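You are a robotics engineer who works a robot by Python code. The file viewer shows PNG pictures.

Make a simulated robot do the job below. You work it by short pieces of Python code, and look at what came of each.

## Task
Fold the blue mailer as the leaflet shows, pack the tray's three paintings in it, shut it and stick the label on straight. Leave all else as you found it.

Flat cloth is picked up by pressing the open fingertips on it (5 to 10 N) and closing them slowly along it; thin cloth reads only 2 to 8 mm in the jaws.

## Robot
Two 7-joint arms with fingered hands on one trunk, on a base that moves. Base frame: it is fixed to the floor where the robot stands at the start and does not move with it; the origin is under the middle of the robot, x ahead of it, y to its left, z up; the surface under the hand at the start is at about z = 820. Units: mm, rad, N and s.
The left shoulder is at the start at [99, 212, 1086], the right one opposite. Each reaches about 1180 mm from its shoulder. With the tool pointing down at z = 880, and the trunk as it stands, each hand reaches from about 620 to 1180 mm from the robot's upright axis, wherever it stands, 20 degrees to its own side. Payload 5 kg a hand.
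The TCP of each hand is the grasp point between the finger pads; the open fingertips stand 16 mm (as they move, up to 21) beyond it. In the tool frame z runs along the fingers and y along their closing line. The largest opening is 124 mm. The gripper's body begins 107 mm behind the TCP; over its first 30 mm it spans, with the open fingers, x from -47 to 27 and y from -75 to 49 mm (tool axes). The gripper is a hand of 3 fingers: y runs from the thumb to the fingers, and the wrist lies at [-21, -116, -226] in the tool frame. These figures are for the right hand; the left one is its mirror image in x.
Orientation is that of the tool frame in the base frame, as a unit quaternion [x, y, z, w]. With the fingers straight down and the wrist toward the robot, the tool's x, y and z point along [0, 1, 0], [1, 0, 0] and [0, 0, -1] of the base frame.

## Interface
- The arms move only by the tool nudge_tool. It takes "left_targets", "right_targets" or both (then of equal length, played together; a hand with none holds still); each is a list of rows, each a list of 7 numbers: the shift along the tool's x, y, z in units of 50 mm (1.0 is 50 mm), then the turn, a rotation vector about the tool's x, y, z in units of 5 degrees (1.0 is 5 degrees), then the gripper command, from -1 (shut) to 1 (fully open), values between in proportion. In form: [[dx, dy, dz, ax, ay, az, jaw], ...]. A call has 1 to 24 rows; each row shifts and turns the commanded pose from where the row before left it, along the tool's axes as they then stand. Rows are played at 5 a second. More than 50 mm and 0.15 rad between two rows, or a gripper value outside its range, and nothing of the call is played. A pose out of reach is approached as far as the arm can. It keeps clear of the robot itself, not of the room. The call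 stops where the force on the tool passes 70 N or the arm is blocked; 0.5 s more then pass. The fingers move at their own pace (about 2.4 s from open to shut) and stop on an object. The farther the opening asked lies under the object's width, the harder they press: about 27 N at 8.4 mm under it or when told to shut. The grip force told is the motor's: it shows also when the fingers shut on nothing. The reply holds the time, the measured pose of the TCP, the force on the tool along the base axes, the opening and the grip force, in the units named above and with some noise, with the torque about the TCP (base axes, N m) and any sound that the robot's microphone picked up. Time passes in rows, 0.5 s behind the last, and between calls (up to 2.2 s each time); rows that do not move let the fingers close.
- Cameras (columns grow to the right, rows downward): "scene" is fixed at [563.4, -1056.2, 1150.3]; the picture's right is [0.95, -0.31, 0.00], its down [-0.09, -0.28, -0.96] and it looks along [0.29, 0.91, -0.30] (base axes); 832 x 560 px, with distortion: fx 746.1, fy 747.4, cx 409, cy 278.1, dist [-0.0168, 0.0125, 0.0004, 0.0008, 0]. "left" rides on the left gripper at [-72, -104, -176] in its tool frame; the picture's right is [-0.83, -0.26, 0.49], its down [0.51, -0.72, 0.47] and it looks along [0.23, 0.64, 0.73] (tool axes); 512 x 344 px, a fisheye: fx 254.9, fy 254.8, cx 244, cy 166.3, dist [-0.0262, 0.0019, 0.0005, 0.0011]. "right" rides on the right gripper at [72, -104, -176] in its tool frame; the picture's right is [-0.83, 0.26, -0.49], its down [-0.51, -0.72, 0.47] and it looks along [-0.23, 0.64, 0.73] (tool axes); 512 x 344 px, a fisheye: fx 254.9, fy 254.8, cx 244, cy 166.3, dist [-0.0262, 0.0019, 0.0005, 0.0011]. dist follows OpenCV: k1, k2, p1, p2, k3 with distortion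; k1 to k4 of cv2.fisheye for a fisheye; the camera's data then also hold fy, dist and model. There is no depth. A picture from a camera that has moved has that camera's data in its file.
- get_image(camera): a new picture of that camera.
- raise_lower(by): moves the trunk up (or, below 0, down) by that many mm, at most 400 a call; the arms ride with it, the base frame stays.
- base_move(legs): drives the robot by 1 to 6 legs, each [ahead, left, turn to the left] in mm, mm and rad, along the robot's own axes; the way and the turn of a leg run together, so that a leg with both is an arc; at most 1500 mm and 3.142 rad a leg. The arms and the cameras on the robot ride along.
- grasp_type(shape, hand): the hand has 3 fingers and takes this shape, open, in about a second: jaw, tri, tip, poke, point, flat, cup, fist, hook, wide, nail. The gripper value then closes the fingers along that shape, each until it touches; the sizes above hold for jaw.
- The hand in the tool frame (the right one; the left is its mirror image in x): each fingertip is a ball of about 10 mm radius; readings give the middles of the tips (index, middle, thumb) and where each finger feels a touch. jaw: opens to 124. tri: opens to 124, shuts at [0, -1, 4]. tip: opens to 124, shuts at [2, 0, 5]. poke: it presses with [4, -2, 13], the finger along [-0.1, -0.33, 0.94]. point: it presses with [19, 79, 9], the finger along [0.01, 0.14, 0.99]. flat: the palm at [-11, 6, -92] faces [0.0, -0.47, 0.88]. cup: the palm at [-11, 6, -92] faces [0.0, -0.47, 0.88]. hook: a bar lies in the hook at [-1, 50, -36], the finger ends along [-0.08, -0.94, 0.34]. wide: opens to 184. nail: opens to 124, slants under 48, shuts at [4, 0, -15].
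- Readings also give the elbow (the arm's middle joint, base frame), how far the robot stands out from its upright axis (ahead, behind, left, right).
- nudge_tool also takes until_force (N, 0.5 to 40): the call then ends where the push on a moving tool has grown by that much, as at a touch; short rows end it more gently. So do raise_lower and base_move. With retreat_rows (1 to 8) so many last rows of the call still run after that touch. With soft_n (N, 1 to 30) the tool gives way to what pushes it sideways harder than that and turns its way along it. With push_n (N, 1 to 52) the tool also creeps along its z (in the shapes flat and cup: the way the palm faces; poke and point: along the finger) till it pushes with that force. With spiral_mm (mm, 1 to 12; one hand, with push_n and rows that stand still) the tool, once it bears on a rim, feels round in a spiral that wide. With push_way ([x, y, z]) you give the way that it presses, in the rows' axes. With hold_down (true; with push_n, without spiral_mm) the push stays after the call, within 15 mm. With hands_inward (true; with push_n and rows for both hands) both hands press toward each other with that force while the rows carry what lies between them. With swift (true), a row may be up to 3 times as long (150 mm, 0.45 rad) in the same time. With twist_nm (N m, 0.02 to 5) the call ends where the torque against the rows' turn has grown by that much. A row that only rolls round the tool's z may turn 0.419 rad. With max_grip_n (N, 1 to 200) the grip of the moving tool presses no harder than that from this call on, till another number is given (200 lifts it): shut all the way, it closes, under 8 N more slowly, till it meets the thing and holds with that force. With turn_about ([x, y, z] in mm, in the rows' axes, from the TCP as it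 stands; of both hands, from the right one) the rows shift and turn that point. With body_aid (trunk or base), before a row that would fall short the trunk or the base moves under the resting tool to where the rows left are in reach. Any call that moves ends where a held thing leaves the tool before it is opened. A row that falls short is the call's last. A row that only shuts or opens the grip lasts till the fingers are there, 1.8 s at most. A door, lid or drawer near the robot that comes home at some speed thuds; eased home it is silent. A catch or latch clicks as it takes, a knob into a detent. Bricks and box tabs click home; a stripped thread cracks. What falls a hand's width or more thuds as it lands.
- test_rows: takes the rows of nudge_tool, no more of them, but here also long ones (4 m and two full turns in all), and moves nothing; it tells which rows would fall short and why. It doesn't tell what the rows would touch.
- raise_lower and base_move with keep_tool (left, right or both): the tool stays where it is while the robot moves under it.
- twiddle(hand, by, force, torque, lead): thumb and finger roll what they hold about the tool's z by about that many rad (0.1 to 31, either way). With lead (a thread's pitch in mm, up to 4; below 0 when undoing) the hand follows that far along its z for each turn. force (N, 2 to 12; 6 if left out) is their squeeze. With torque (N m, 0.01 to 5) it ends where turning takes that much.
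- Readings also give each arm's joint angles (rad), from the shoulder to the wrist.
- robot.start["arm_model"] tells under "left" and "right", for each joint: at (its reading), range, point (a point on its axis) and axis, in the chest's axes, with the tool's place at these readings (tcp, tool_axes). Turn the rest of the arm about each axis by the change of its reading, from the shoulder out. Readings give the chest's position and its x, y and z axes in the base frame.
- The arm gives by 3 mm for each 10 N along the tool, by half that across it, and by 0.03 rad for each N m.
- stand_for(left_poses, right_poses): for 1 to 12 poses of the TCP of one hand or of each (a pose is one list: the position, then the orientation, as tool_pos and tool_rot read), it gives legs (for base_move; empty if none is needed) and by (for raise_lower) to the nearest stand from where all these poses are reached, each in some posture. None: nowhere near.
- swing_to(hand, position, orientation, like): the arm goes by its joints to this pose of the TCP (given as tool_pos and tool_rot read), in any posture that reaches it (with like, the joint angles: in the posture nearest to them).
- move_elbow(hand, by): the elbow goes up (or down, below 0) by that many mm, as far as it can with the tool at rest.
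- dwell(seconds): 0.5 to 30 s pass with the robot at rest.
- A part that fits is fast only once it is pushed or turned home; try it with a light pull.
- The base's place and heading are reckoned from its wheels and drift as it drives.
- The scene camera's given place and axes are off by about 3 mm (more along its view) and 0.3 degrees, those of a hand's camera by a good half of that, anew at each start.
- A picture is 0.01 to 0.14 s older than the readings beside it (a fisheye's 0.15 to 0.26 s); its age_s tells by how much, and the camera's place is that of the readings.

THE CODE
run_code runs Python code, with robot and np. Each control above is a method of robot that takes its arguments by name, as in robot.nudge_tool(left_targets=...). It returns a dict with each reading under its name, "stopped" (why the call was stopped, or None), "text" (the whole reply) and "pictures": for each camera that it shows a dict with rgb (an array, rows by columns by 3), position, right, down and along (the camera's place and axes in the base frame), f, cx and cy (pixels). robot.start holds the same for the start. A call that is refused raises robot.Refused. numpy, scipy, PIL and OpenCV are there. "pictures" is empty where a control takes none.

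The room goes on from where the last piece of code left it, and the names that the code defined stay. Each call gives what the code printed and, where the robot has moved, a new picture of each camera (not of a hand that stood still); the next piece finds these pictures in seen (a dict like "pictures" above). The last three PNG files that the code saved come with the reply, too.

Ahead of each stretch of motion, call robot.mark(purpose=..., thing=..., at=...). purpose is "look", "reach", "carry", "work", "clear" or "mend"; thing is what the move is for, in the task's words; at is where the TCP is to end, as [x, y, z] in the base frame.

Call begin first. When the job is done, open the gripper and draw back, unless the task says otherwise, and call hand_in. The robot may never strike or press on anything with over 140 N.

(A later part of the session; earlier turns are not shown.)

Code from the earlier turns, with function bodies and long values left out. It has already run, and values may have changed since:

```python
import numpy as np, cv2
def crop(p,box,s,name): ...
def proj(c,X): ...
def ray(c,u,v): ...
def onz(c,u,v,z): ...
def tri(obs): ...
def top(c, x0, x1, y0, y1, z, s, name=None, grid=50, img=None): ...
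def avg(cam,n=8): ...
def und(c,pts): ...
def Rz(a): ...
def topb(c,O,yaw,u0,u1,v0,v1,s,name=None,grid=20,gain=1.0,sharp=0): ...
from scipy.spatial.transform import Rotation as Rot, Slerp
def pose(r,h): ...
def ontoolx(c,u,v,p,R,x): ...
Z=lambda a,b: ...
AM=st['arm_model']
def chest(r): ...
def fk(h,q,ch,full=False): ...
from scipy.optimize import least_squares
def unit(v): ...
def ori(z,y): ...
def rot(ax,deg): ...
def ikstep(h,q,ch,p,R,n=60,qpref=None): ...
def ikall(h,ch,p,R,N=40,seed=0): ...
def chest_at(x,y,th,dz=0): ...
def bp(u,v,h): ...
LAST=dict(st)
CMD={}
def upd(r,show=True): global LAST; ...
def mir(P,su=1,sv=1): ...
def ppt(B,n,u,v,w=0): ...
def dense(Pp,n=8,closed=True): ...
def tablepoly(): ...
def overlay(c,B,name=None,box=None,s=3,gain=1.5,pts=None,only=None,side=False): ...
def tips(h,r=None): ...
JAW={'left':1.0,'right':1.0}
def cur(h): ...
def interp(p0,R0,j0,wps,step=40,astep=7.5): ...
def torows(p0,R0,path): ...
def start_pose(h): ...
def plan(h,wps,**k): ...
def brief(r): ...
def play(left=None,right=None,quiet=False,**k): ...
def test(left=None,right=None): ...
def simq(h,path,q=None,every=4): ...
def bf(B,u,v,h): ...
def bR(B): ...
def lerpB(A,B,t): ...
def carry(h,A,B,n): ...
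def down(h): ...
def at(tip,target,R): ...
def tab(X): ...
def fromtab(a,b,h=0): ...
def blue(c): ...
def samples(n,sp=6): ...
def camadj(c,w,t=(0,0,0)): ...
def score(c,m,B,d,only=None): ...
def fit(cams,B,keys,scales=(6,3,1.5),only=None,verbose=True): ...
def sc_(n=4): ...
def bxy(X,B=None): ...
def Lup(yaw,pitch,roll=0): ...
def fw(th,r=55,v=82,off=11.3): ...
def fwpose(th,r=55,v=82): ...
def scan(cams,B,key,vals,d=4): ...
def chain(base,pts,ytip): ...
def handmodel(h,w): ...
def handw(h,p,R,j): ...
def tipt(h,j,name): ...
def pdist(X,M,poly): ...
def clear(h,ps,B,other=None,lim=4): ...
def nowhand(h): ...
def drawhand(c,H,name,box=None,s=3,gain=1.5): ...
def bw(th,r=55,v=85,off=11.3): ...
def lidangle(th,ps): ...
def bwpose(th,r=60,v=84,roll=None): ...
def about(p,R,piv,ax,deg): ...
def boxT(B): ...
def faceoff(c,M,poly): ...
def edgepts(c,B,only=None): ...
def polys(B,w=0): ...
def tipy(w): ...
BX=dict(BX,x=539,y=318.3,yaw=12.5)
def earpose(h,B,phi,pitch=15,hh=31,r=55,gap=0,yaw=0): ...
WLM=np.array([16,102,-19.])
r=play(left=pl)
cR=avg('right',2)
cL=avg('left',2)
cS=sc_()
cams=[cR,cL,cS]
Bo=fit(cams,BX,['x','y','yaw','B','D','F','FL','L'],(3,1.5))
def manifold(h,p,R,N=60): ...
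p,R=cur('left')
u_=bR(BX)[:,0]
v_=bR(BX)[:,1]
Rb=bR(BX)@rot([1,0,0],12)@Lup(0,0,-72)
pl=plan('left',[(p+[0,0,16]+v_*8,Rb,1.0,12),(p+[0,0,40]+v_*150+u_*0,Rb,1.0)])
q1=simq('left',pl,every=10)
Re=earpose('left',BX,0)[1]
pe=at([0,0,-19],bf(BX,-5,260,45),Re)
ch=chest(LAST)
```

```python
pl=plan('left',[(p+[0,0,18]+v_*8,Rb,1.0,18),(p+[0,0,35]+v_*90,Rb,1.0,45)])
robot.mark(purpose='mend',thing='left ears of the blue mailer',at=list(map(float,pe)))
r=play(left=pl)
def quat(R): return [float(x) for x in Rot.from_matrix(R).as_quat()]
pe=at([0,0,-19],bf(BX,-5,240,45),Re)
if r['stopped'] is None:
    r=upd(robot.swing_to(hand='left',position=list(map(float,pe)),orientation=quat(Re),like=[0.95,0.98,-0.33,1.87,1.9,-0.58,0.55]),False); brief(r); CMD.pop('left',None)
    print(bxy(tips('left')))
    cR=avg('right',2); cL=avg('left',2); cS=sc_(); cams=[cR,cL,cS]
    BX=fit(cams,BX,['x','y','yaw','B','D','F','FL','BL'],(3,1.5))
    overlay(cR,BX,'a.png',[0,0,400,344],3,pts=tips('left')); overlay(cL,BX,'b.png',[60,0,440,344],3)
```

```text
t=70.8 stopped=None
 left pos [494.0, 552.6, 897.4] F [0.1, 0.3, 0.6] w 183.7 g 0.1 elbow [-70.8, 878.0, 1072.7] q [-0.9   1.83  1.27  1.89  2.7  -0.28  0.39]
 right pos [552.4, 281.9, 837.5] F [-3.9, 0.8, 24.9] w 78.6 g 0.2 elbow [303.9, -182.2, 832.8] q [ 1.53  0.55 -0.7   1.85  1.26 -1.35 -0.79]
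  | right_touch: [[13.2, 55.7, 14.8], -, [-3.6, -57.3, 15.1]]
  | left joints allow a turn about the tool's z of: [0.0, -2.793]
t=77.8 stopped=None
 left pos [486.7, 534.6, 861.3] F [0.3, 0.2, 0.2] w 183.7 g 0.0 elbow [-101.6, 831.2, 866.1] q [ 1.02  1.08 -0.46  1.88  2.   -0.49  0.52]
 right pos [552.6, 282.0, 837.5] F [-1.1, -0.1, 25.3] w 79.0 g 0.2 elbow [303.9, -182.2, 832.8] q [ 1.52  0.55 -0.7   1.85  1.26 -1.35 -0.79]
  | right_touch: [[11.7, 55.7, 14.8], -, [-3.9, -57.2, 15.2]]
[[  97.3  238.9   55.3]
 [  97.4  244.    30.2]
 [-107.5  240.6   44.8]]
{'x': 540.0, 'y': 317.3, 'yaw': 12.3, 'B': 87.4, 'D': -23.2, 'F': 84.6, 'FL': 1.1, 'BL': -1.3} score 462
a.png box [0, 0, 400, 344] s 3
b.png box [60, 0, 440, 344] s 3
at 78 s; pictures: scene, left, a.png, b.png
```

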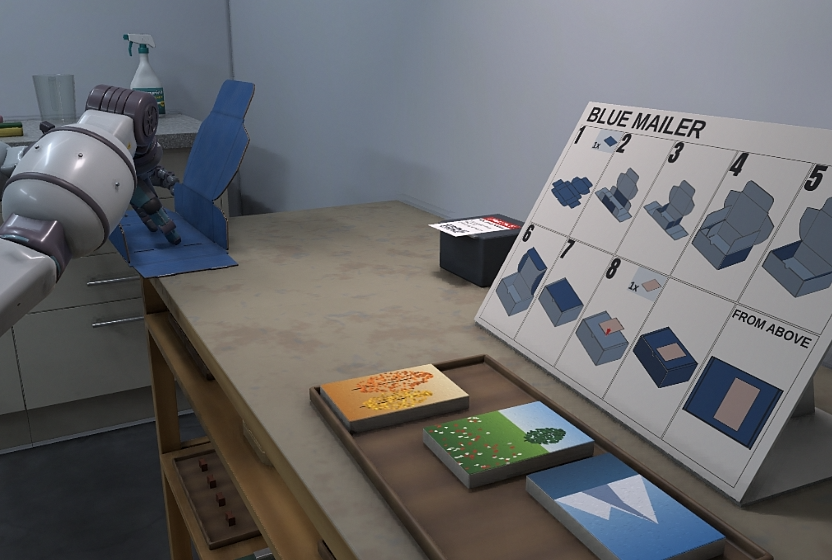

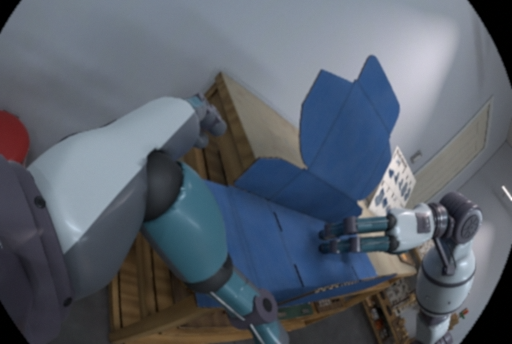

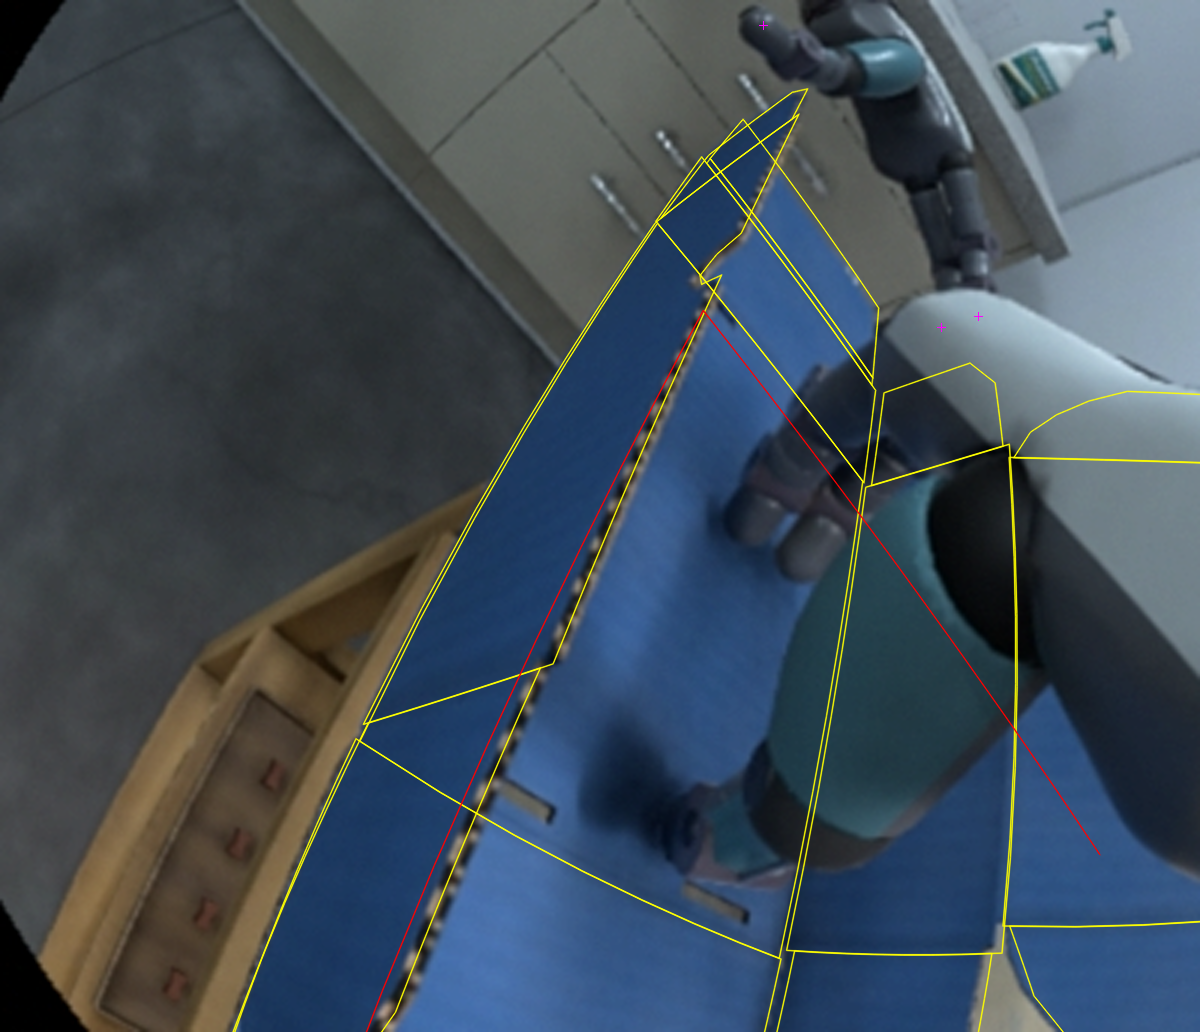

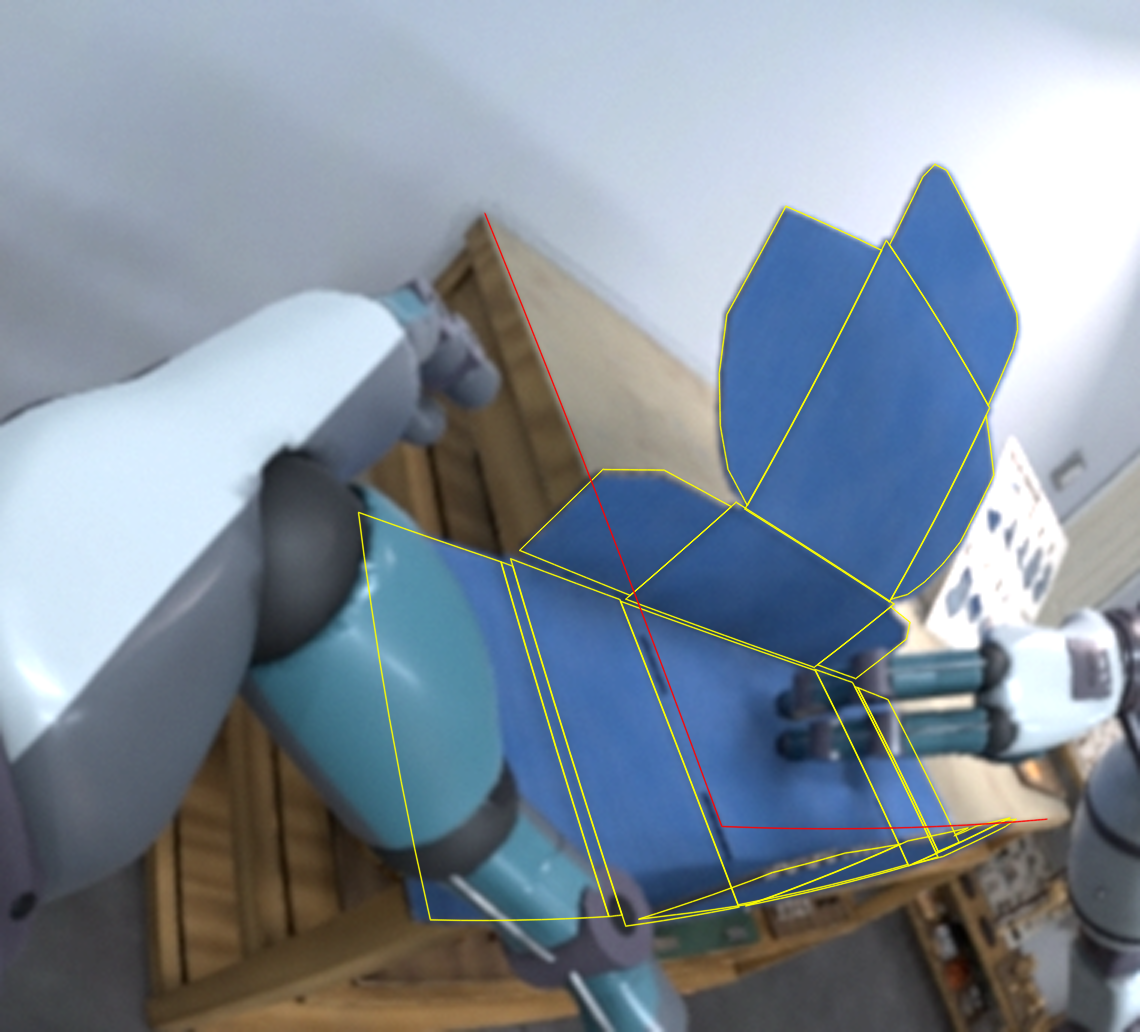

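```python
def ok(left=None,right=None):
    good=True
    for h,P_ in (('left',left),('right',right)):
        if not P_: continue
        idx=np.unique(np.linspace(0,len(P_)-1,min(24,len(P_))).round().astype(int))
        t=robot.test_rows(**{h+'_targets':torows(*start_pose(h),[P_[i] for i in idx])})['text'].split('\n')[0]
        if 'every row is in reach' not in t: print(h,t); good=False
    return good
BX=dict(BX,x=539.5,y=317.8,yaw=12.4,FL=0,BL=0)
pl=plan('left',[(at([0,0,-19],bf(BX,-5,168,33),Re),Re,1.0,30)])
n0=len(pl)
pl+=[earpose('left',BX,t,yaw=1.5*min(1,t/60)) for t in (0,9,18,27,36,45,55,66,78,92,105,117,127,133,135,135)]
robot.mark(purpose='work',thing='left ears of the blue mailer',at=list(map(float,pl[-1][0])))
if ok(left=pl):
    r=play(left=pl); print(bxy(tips('left')))
    cR=avg('right',2); cL=avg('left',2); cS=sc_(); cams=[cR,cL,cS]
    Bo=fit(cams,dict(BX,FL=132,BL=132),['B','D','F','FL','BL'],(3,1.5))
    overlay(cR,Bo,'a.png',[100,0,400,244],4,pts=tips('left')); overlay(cL,Bo,'b.png',[160,60,440,344],3,side=True)
```

```text
t=82.1 stopped=None
 left pos [521.6, 394.2, 854.2] F [-5.0, 3.0, 0.9] w 106.4 g 10.6 elbow [-24.7, 802.2, 846.0] q [ 1.24  0.94 -0.76  1.97  1.28 -0.36  1.21]
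 right pos [553.9, 280.2, 837.4] F [0.5, 0.1, 25.7] w 78.9 g 0.2 elbow [303.9, -182.2, 832.8] q [ 1.52  0.55 -0.7   1.85  1.25 -1.35 -0.78]
  | left_touch: [-, [16.5, 70.0, -1.5], [2.4, -61.3, 3.1]]
  | right_touch: [[11.0, 54.9, 15.2], -, [-3.3, -57.3, 15.1]]
  | left joints allow a turn about the tool's z of: [0.0, -2.967]
[[ 47.5  72.8  40.5]
 [ 46.8  79.   17.9]
 [-70.8  75.9  33.6]]
{'B': 84.5, 'D': -16.9, 'F': 77.5, 'FL': 136.7, 'BL': 132.7} score 167
a.png box [100, 0, 400, 244] s 4
b.png box [160, 60, 440, 344] s 3
at 84 s; pictures: scene, right, left, a.png, b.png
```

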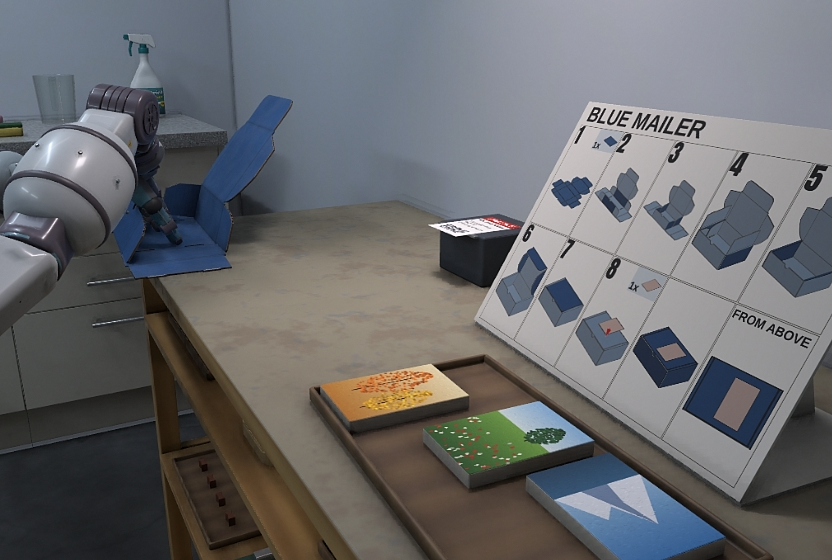

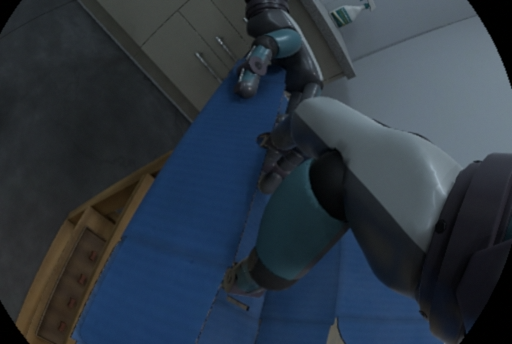

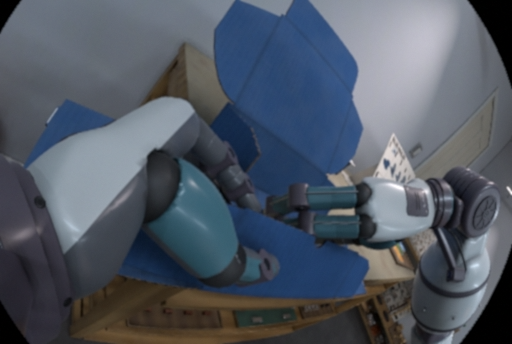

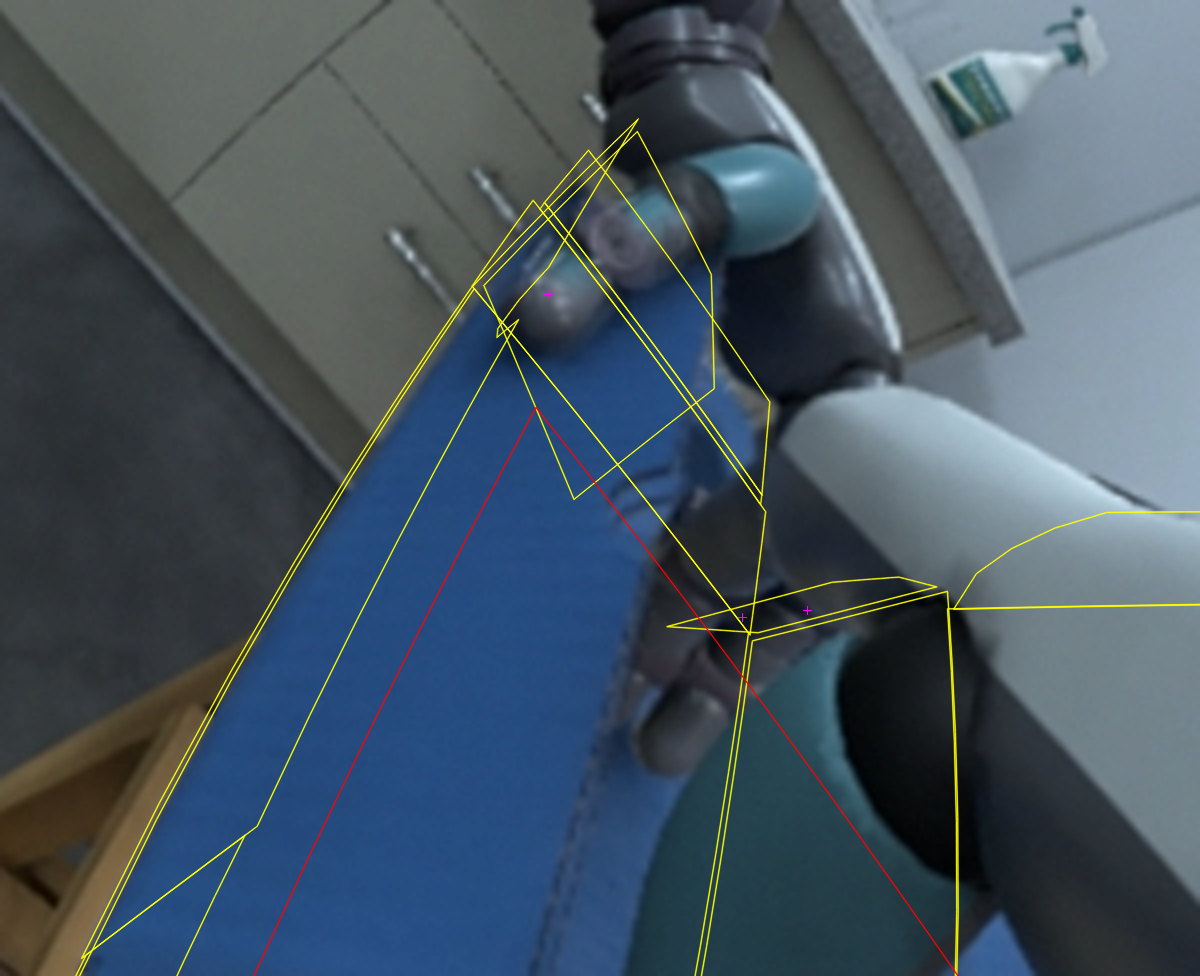

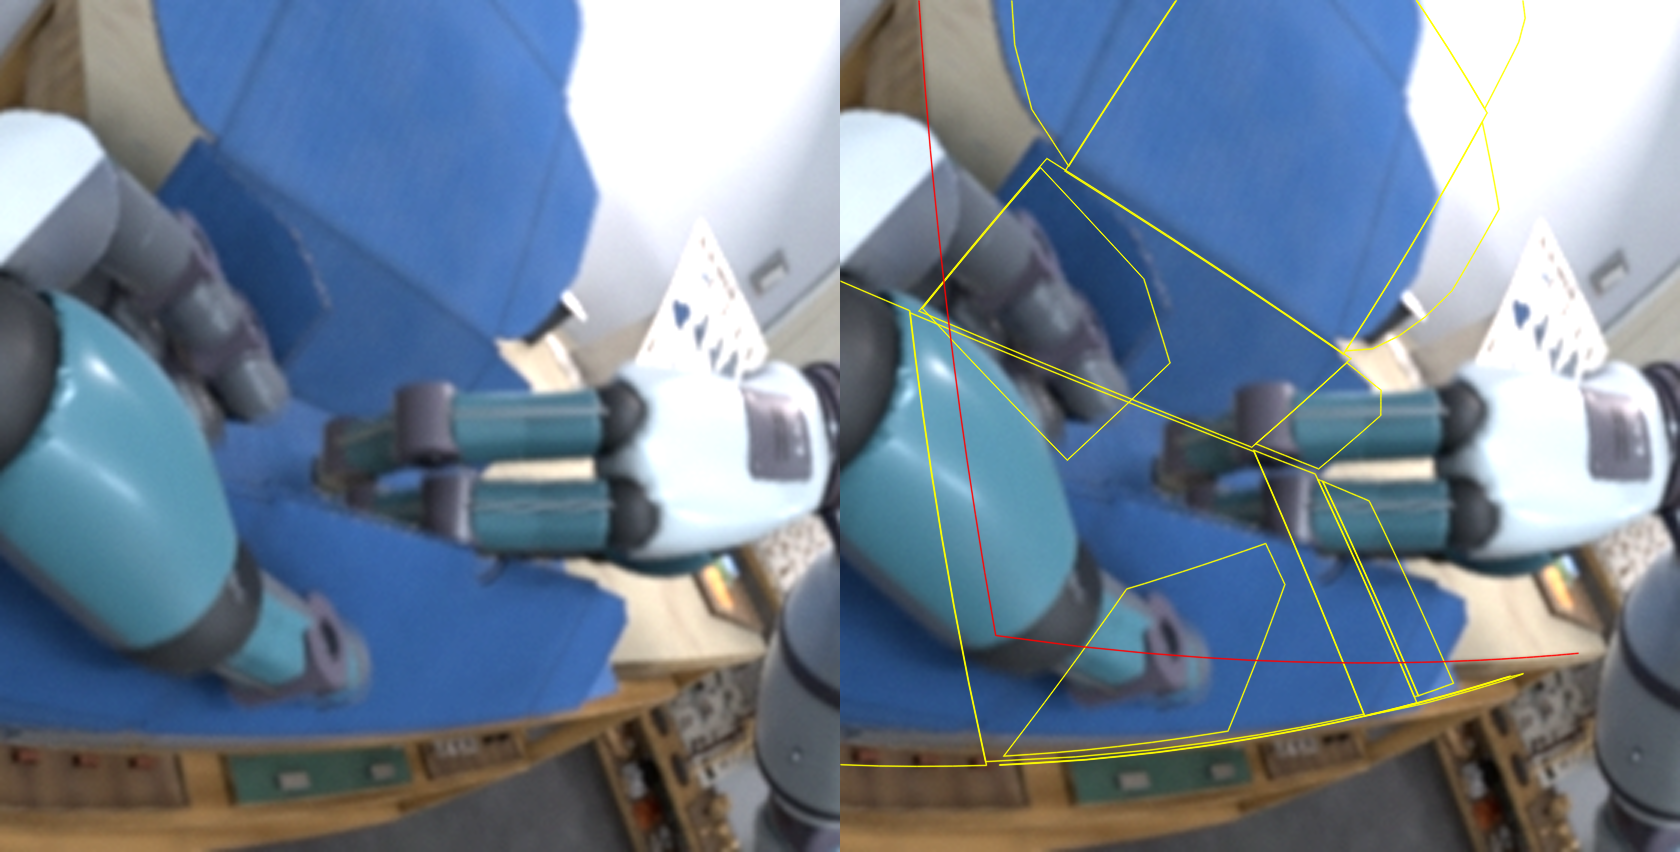

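```python
cR=avg('right',4); cL=avg('left',4); cS=sc_(); cams=[cR,cL,cS]
Bg=dict(BX,FL=0,BL=130,F=125,B=78,yaw=9,x=542)
Bo=fit(cams,Bg,['x','y','yaw','B','D','F'],(8,4,2)); Bo=fit(cams,Bo,['x','y','yaw','B','D','F','BL','FL','L'],(3,1.5))
overlay(cR,Bo,'a.png',[50,0,400,344],2.6,pts=tips('left'),side=True); overlay(cL,Bo,'b.png',[0,0,440,344],2.4,side=True); overlay(cS,Bo,'c.png',[80,80,310,300],4,side=True);
```

```text
{'x': 548.0, 'y': 316.8, 'yaw': 7.5, 'B': 72.7, 'D': -21.6, 'F': 126.7} score 482
{'x': 548.2, 'y': 317.5, 'yaw': 7.4, 'B': 73.5, 'D': -22.7, 'F': 126.7, 'BL': 115.1, 'FL': -5.6, 'L': -2.7} score 435
a.png box [50, 0, 400, 344] s 2.6
b.png box [0, 0, 440, 344] s 2.4
c.png box [80, 80, 310, 300] s 4
at 84 s; pictures: a.png, b.png, c.png
```

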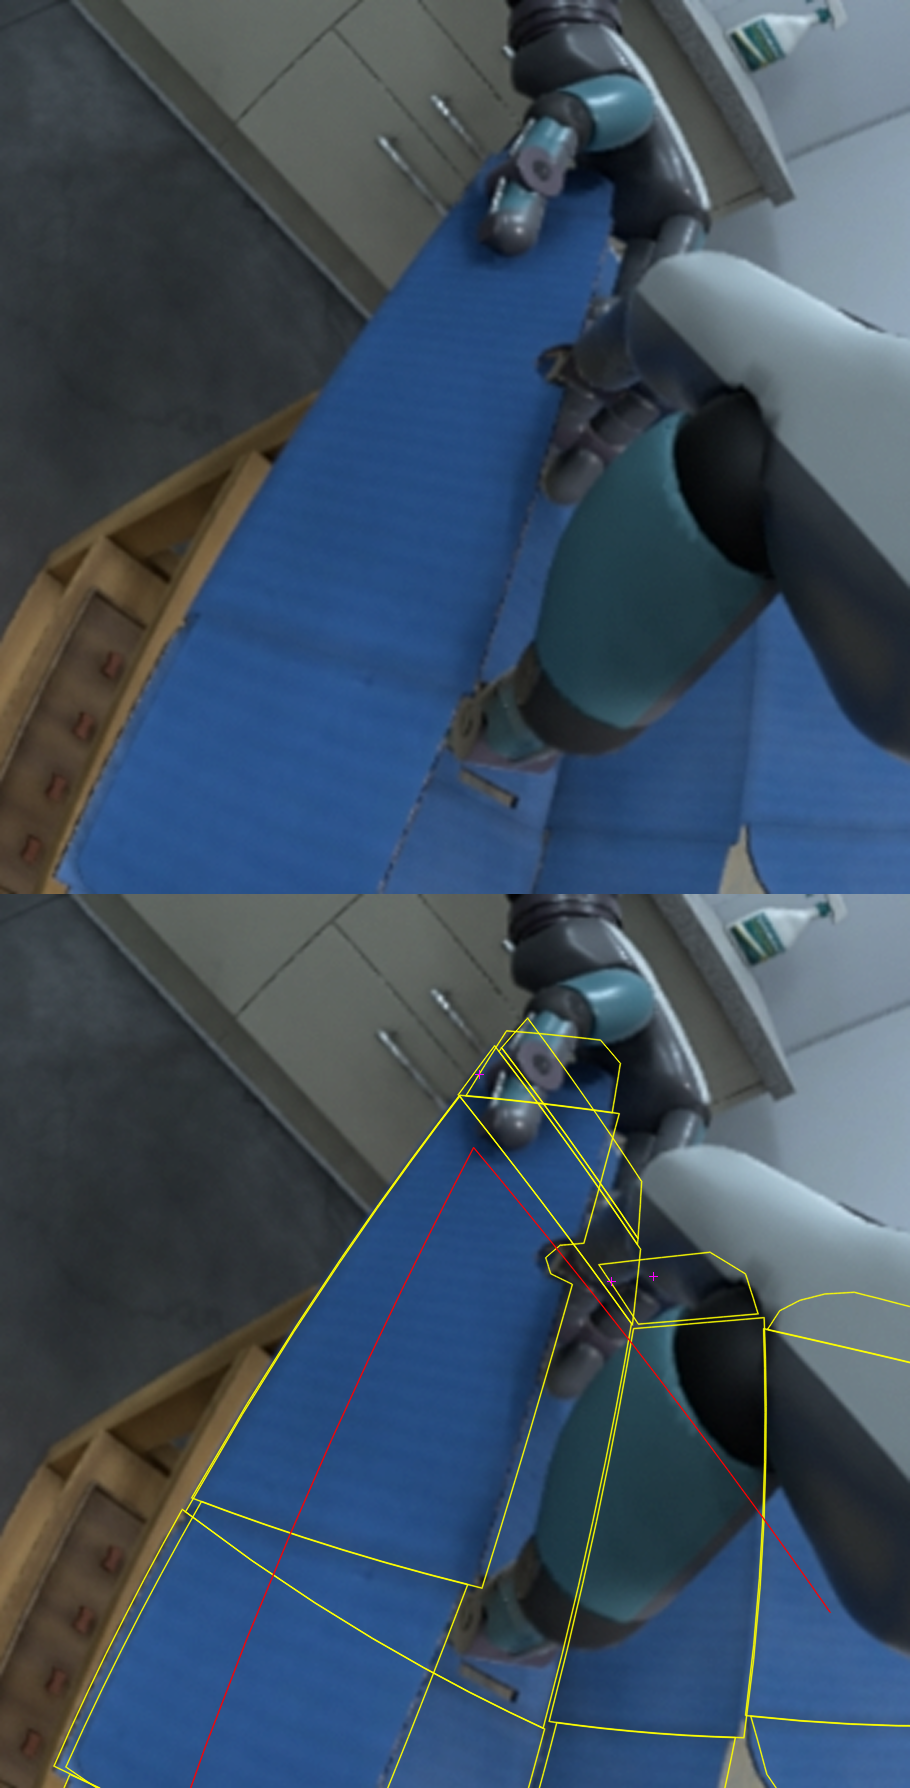

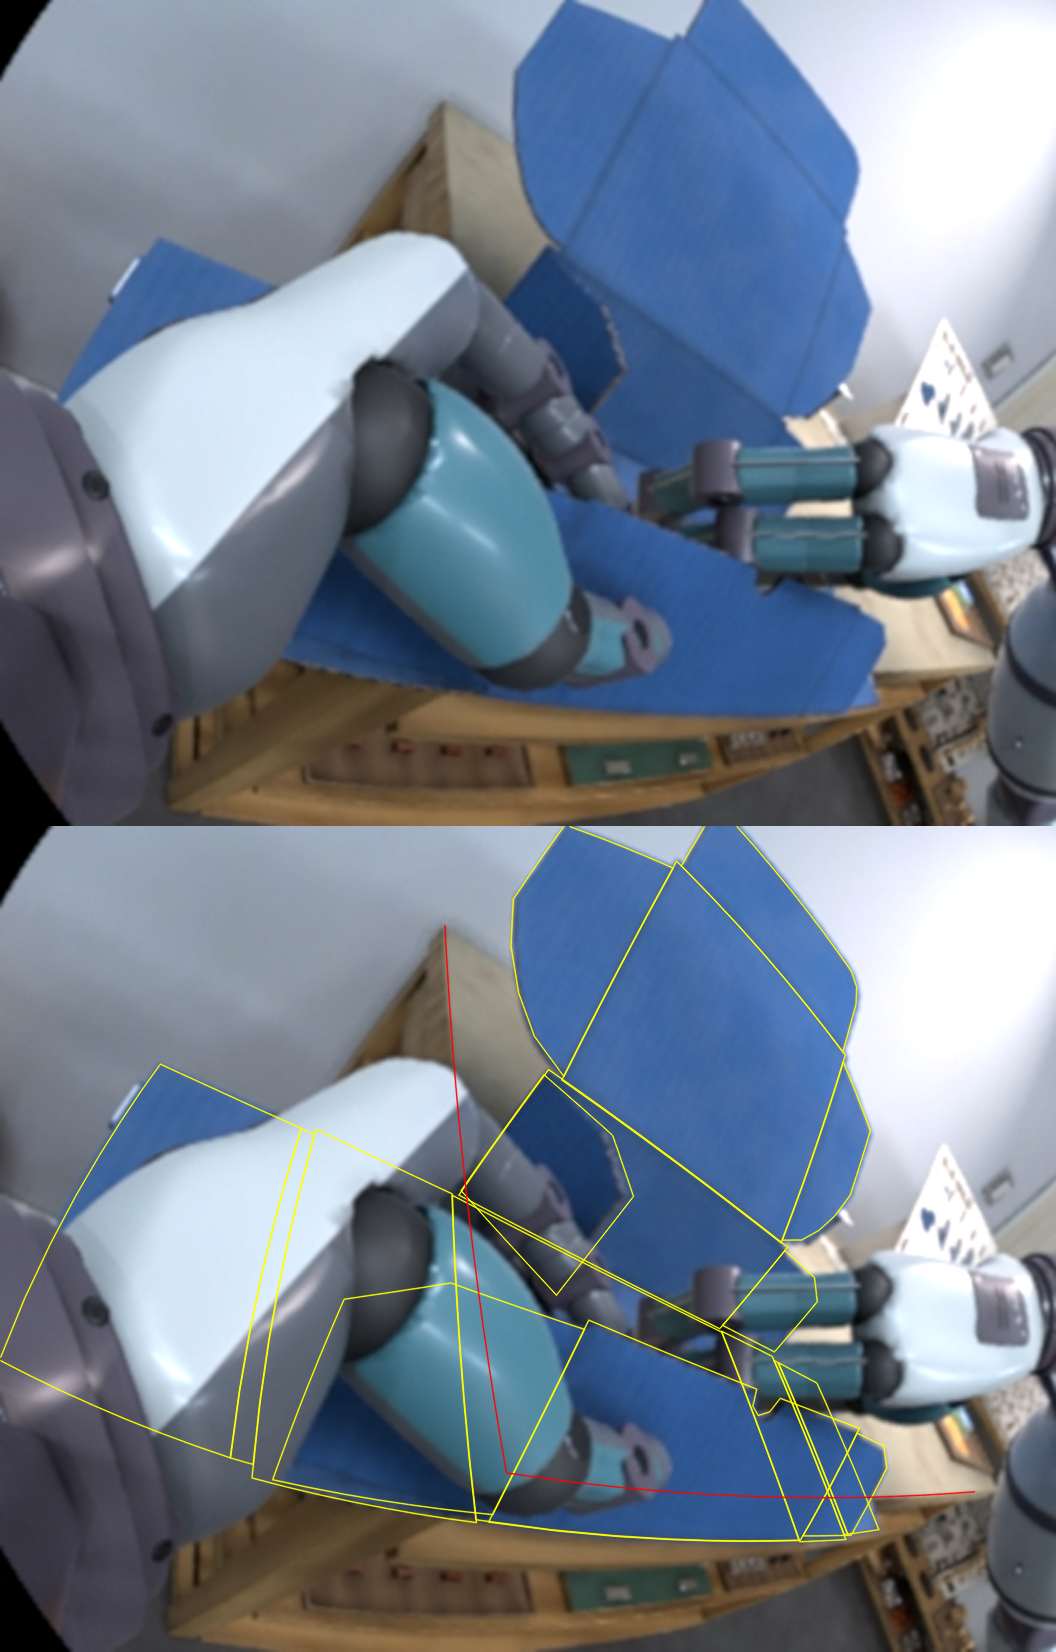

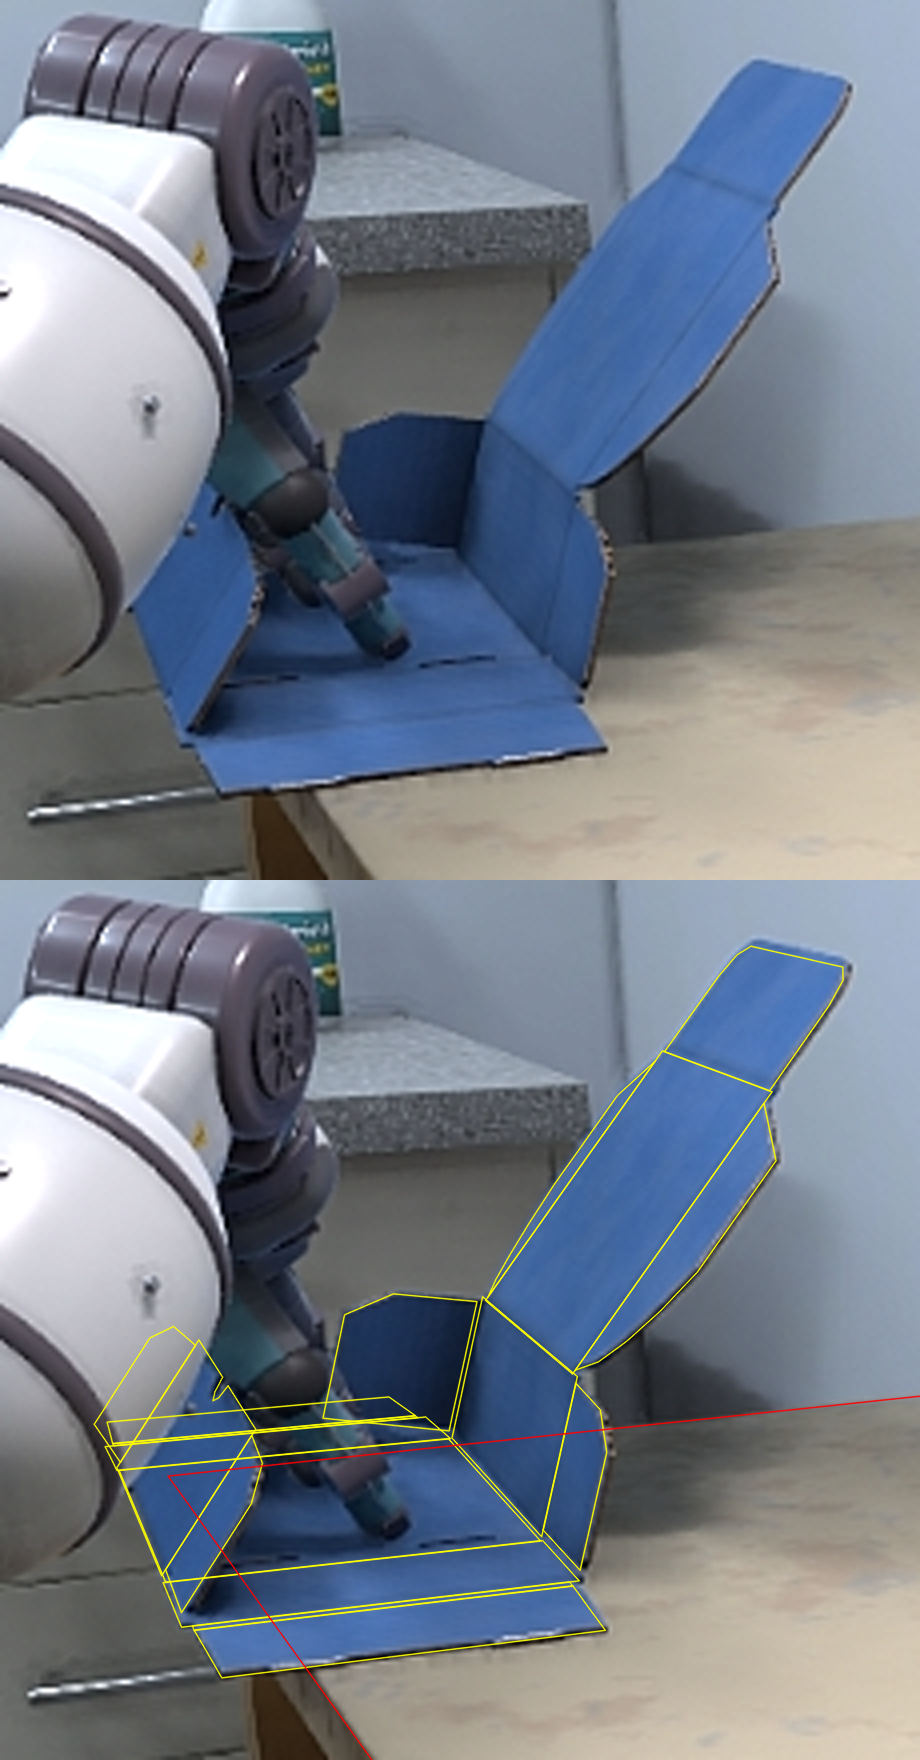

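```python
g=robot.get_image(camera='left'); print([k for k in g if k!='pictures'])
BX=dict(Bo,FL=0,L=0); u_=bR(BX)[:,0]; v_=bR(BX)[:,1]
p,R=start_pose('left'); j0=JAW['left']; print(bxy(p),j0)
jj=lambda w:2*w/184-1
pl=[(p-u_*a+v_*b,R,jj(w)) for a,b,w in [(5,3,75),(11,8,84),(17,14,93),(23,22,102),(28,32,110),(31,45,116),(32,65,120),(32,95,122),(32,120,122)]]
robot.mark(purpose='mend',thing='left ears of the blue mailer',at=list(map(float,pl[-1][0])))
if ok(left=pl):
    r=play(left=pl); print(bxy(tips('left')),bxy(tips('right')))
    cR=avg('right',3); cL=avg('left',3); cS=sc_(); cams=[cR,cL,cS]
    Bg=dict(BX,F=90,B=80,BL=78); Bg=scan([cS],Bg,'B',np.arange(70,92,2.),3); Bg=scan([cR,cS],Bg,'F',np.arange(80,110,2.),3); Bg=scan([cL,cS],Bg,'BL',np.arange(50,100,4.),3)
    BX=fit(cams,Bg,['x','y','yaw','B','D','F','BL','FL'],(4,2.5,1.5))
    overlay(cR,BX,'a.png',[50,0,400,344],3,pts=tips('left')); overlay(cL,BX,'b.png',[100,0,440,344],3); overlay(cS,BX,'c.png',[80,80,310,300],4);
```

```text
['stopped', 'text', 'taken']
[-15.6  79.8  32.2] -0.6043569219176219
t=86.4 stopped=None
 left pos [475.6, 509.6, 851.2] F [0.7, -0.4, -0.6] w 95.9 g 0.0 elbow [-107.5, 840.1, 883.3] q [ 1.03  1.13 -0.56  1.95  1.96 -0.37  0.59]
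 right pos [554.4, 280.3, 837.3] F [3.1, -0.3, 26.0] w 79.7 g 0.7 elbow [302.9, -181.0, 833.6] q [ 1.53  0.55 -0.7   1.85  1.24 -1.35 -0.77]
  | right_touch: [[9.4, 54.6, 14.9], -, [-4.6, -59.3, 14.5]]
  | left joints allow a turn about the tool's z of: [3.316, -2.967]
[[   9.6  198.3   37.9]
 [  10.1  205.    13.2]
 [-104.2  190.3   30.2]] [[ -4.4  13.6  12.9]
 [ 14.8  13.   19.6]
 [ 12.3 -89.6  14.5]]
{'x': 548.9, 'y': 315.8, 'yaw': 7.6, 'B': 74.0, 'D': -23.2, 'F': 93.0, 'BL': 48.9, 'FL': 7.2} score 424
a.png box [50, 0, 400, 344] s 3
b.png box [100, 0, 440, 344] s 3
c.png box [80, 80, 310, 300] s 4
at 87 s; pictures: scene, left, a.png, b.png, c.png
```

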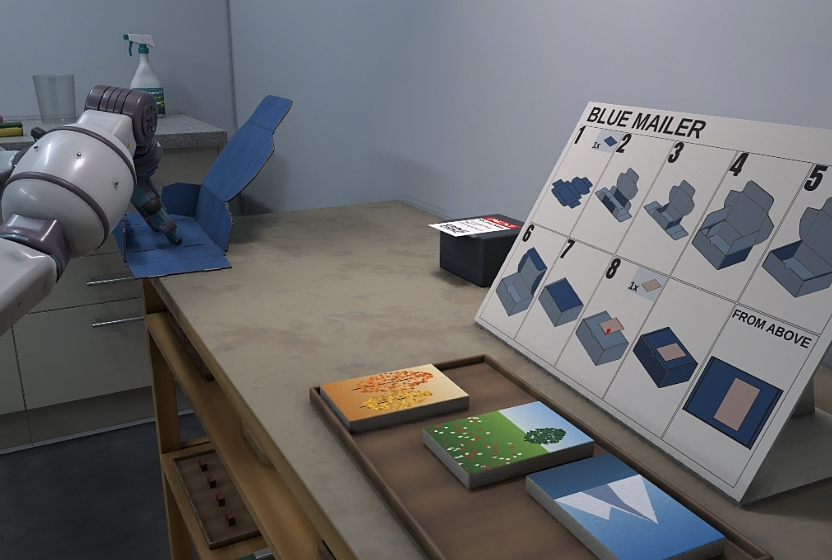

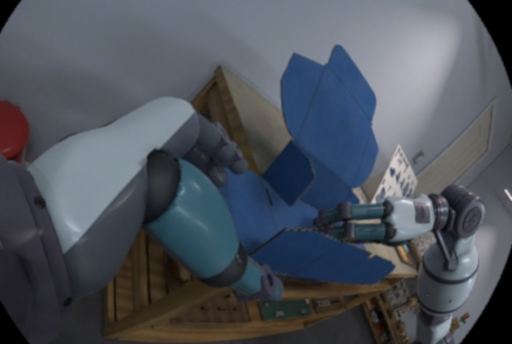

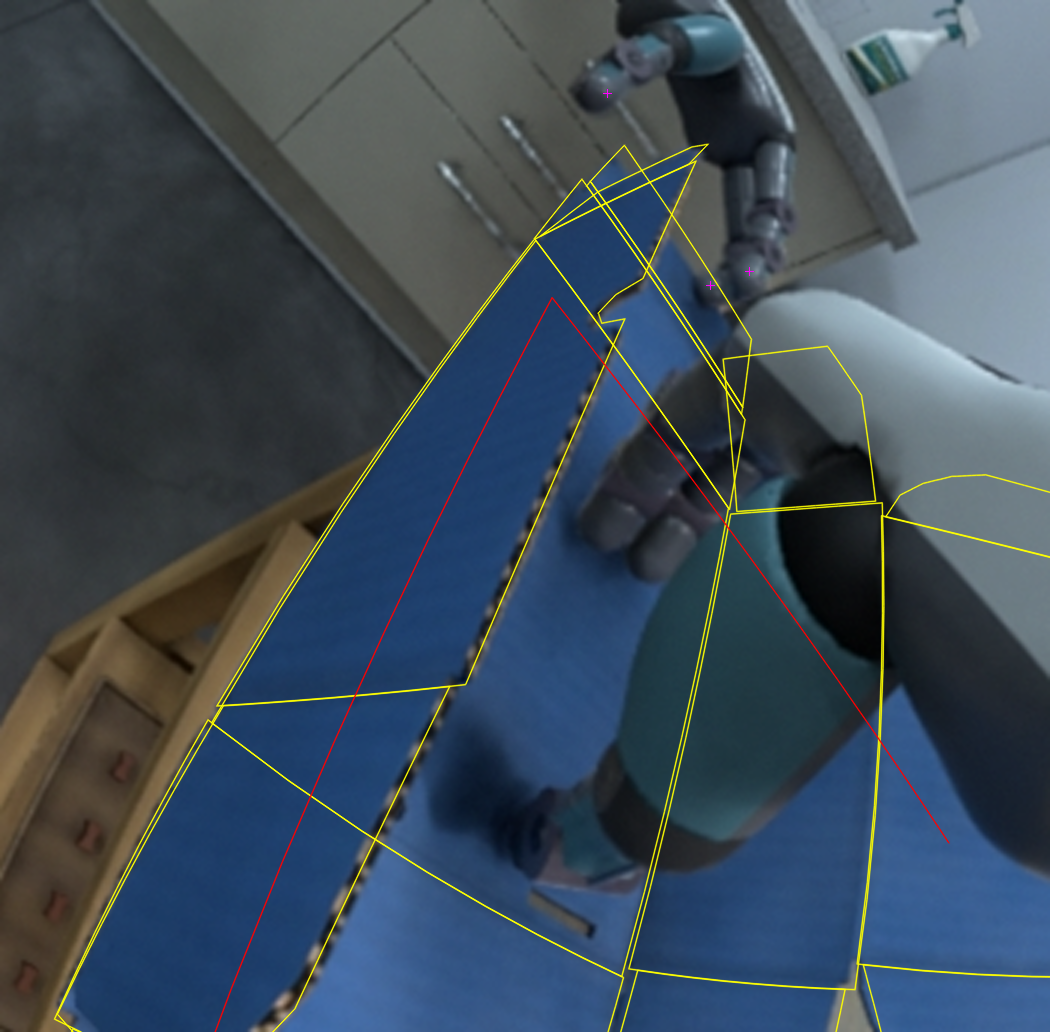

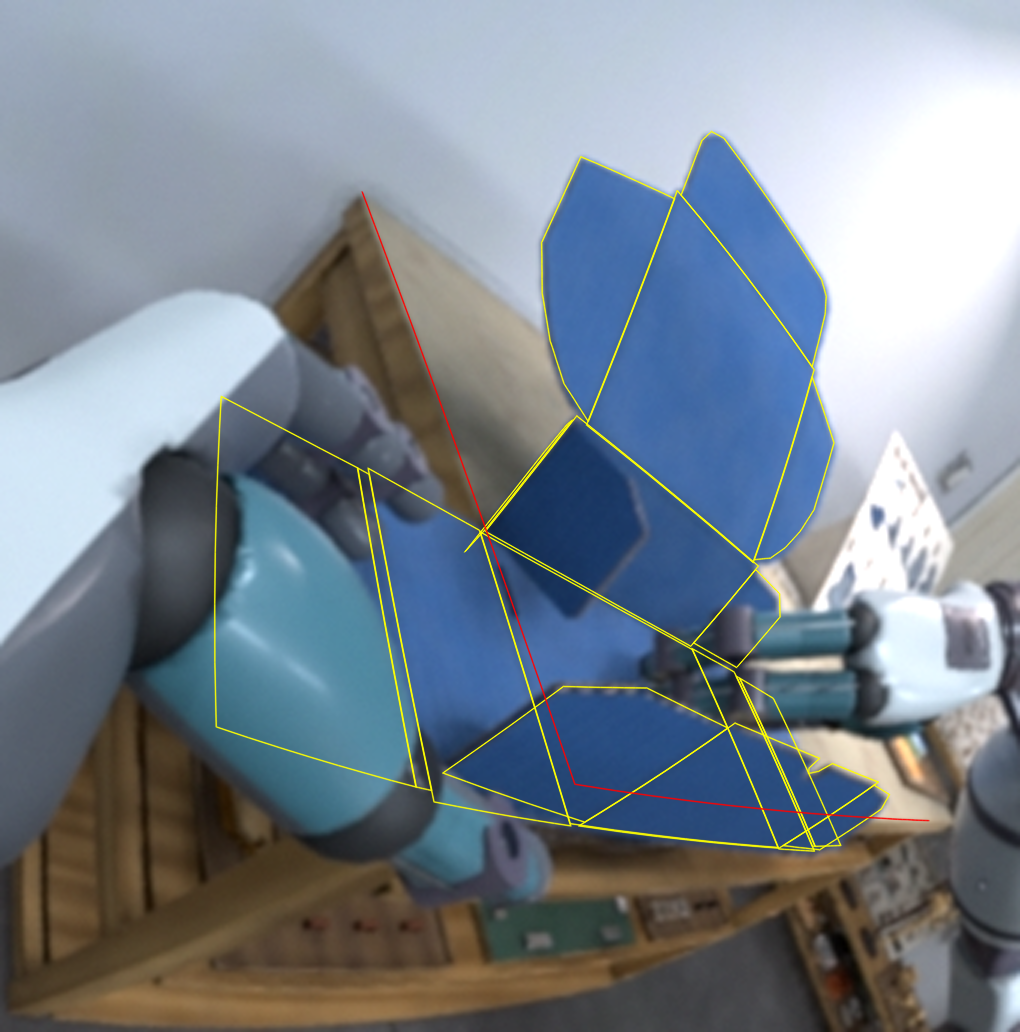

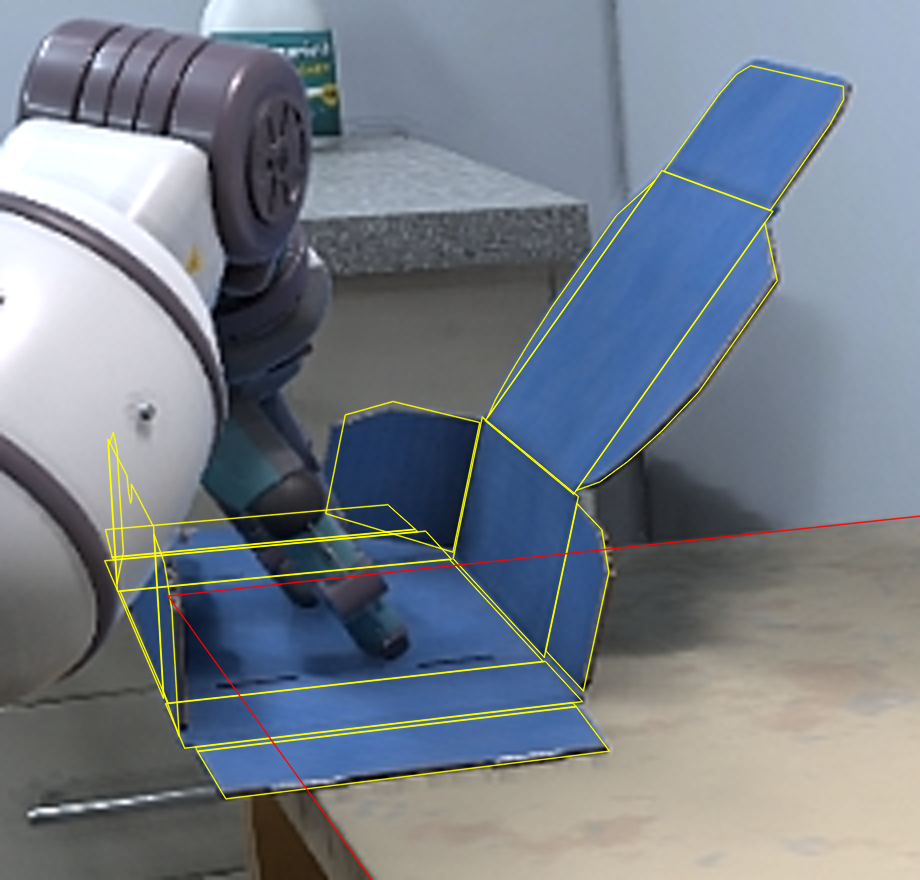

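```python
def fitpts(B,keys,obs):
    def f(x):
        Bb=dict(B); Bb.update(zip(keys,x)); return np.concatenate([proj(c,ppt(Bb,n,u,v))-[a,b] for c,n,(u,v),(a,b) in obs])
    res=least_squares(f,[B.get(k,0) for k in keys]); Bb=dict(B); Bb.update(zip(keys,map(float,res.x))); print({k:round(Bb[k],1) for k in keys},res.fun.round(1)); return Bb
def px(a,b,box,s): return (box[0]+(a+.5)/s-.5,box[1]+(b+.5)/s-.5)
BX=fitpts(dict(BX,BL=95),['BL'],[(cL,'BL',(129,176),px(648,530,[100,0],3)),(cL,'BL',(79,176),px(574,619,[100,0],3))])
W_=112; y_,z_=tipy(W_); TT=np.array([0,-y_,z_]); jw_=jj(W_)
Re=bR(BX)@ori([0,-np.cos(np.radians(15)),-np.sin(np.radians(15))],[1,0,0])
def fear(phi,r=58,hh=32,s_=1,off=13):
    t=np.radians(phi); return bf(BX,-(76-r*np.sin(t)+off*np.cos(t)),s_*(104.3+r*np.cos(t)+off*np.sin(t)),hh)
for phi in (0,15,30,60,90,110,125,135):
    ps=(at(TT,fear(phi,np.interp(phi,[0,30,135],[64,58,56])),Re),Re,jw_)
    print(phi,bxy(ps[0]+Re@np.array([-9,y_,z_])),clear('left',ps,dict(BX,FL=phi,B=74 if phi<120 else 90),nowhand('right')))
```

```text
{'BL': 97.3} [ 0.1  0.2 -0.6  0.8]
0 [ 43.5 166.   40.7] ['thumb-FL -0', 'thumbtip-FL 2']
15 [ 59.7 164.3  40.7] ['thumb-FL 2', 'thumbtip-FL 2']
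30 [ 74.2 158.7  40.7] ['thumb-FL 3', 'thumbtip-FL 2']
60 [ 99.7 141.9  40.7] ['thumbtip-FL 1']
90 [113.4 115.   40.7] ['thumbtip-FL -0']
110 [114.   94.9  40.7] ['thumbtip-FL -0']
125 [110.   80.4  40.7] ['thumbtip-FL -0']
135 [105.3  71.6  40.7] ['thumbtip-FL -0']
at 87 s; pictures: none, as the robot has not moved
```

```python
W_=96; y_,z_=tipy(W_); TT=np.array([0,-y_,z_]); jw_=jj(W_)
def fe(phi): return (at(TT,fear(phi,np.interp(phi,[0,30,135],[62,58,56])),Re),Re,jw_)
p,R=start_pose('left'); ps=fe(-4)
pl=[(p+(ps[0]-p)*t+u_*(-8*np.sin(np.pi*t)),Re,jw_) for t in (0.15,0.4,0.65,0.85,1)]
robot.mark(purpose='reach',thing='front left ear of the blue mailer',at=list(map(float,ps[0])))
if ok(left=pl+[fe(t) for t in (30,60,90,135)]):
    r=play(left=pl,max_grip_n=200); print(bxy(tips('left')))
```

```text
t=88.3 stopped=None
 left pos [492.3, 478.7, 854.0] F [-0.6, -1.0, -0.3] w 95.4 g 0.0 elbow [-71.9, 821.3, 852.1] q [ 1.11  1.02 -0.56  1.88  1.97 -0.51  0.52]
 right pos [554.5, 280.3, 837.3] F [3.4, -0.8, 25.7] w 79.6 g 0.2 elbow [302.9, -181.0, 833.6] q [ 1.53  0.55 -0.7   1.85  1.24 -1.35 -0.77]
  | right_touch: [[8.9, 55.3, 15.7], -, [-3.4, -58.2, 14.0]]
  | left joints allow a turn about the tool's z of: [3.142, -3.142]
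[[ 23.6 161.7  41. ]
 [ 22.9 167.8  16.1]
 [-92.3 165.8  32.9]]
at 88 s; pictures: scene, left
```

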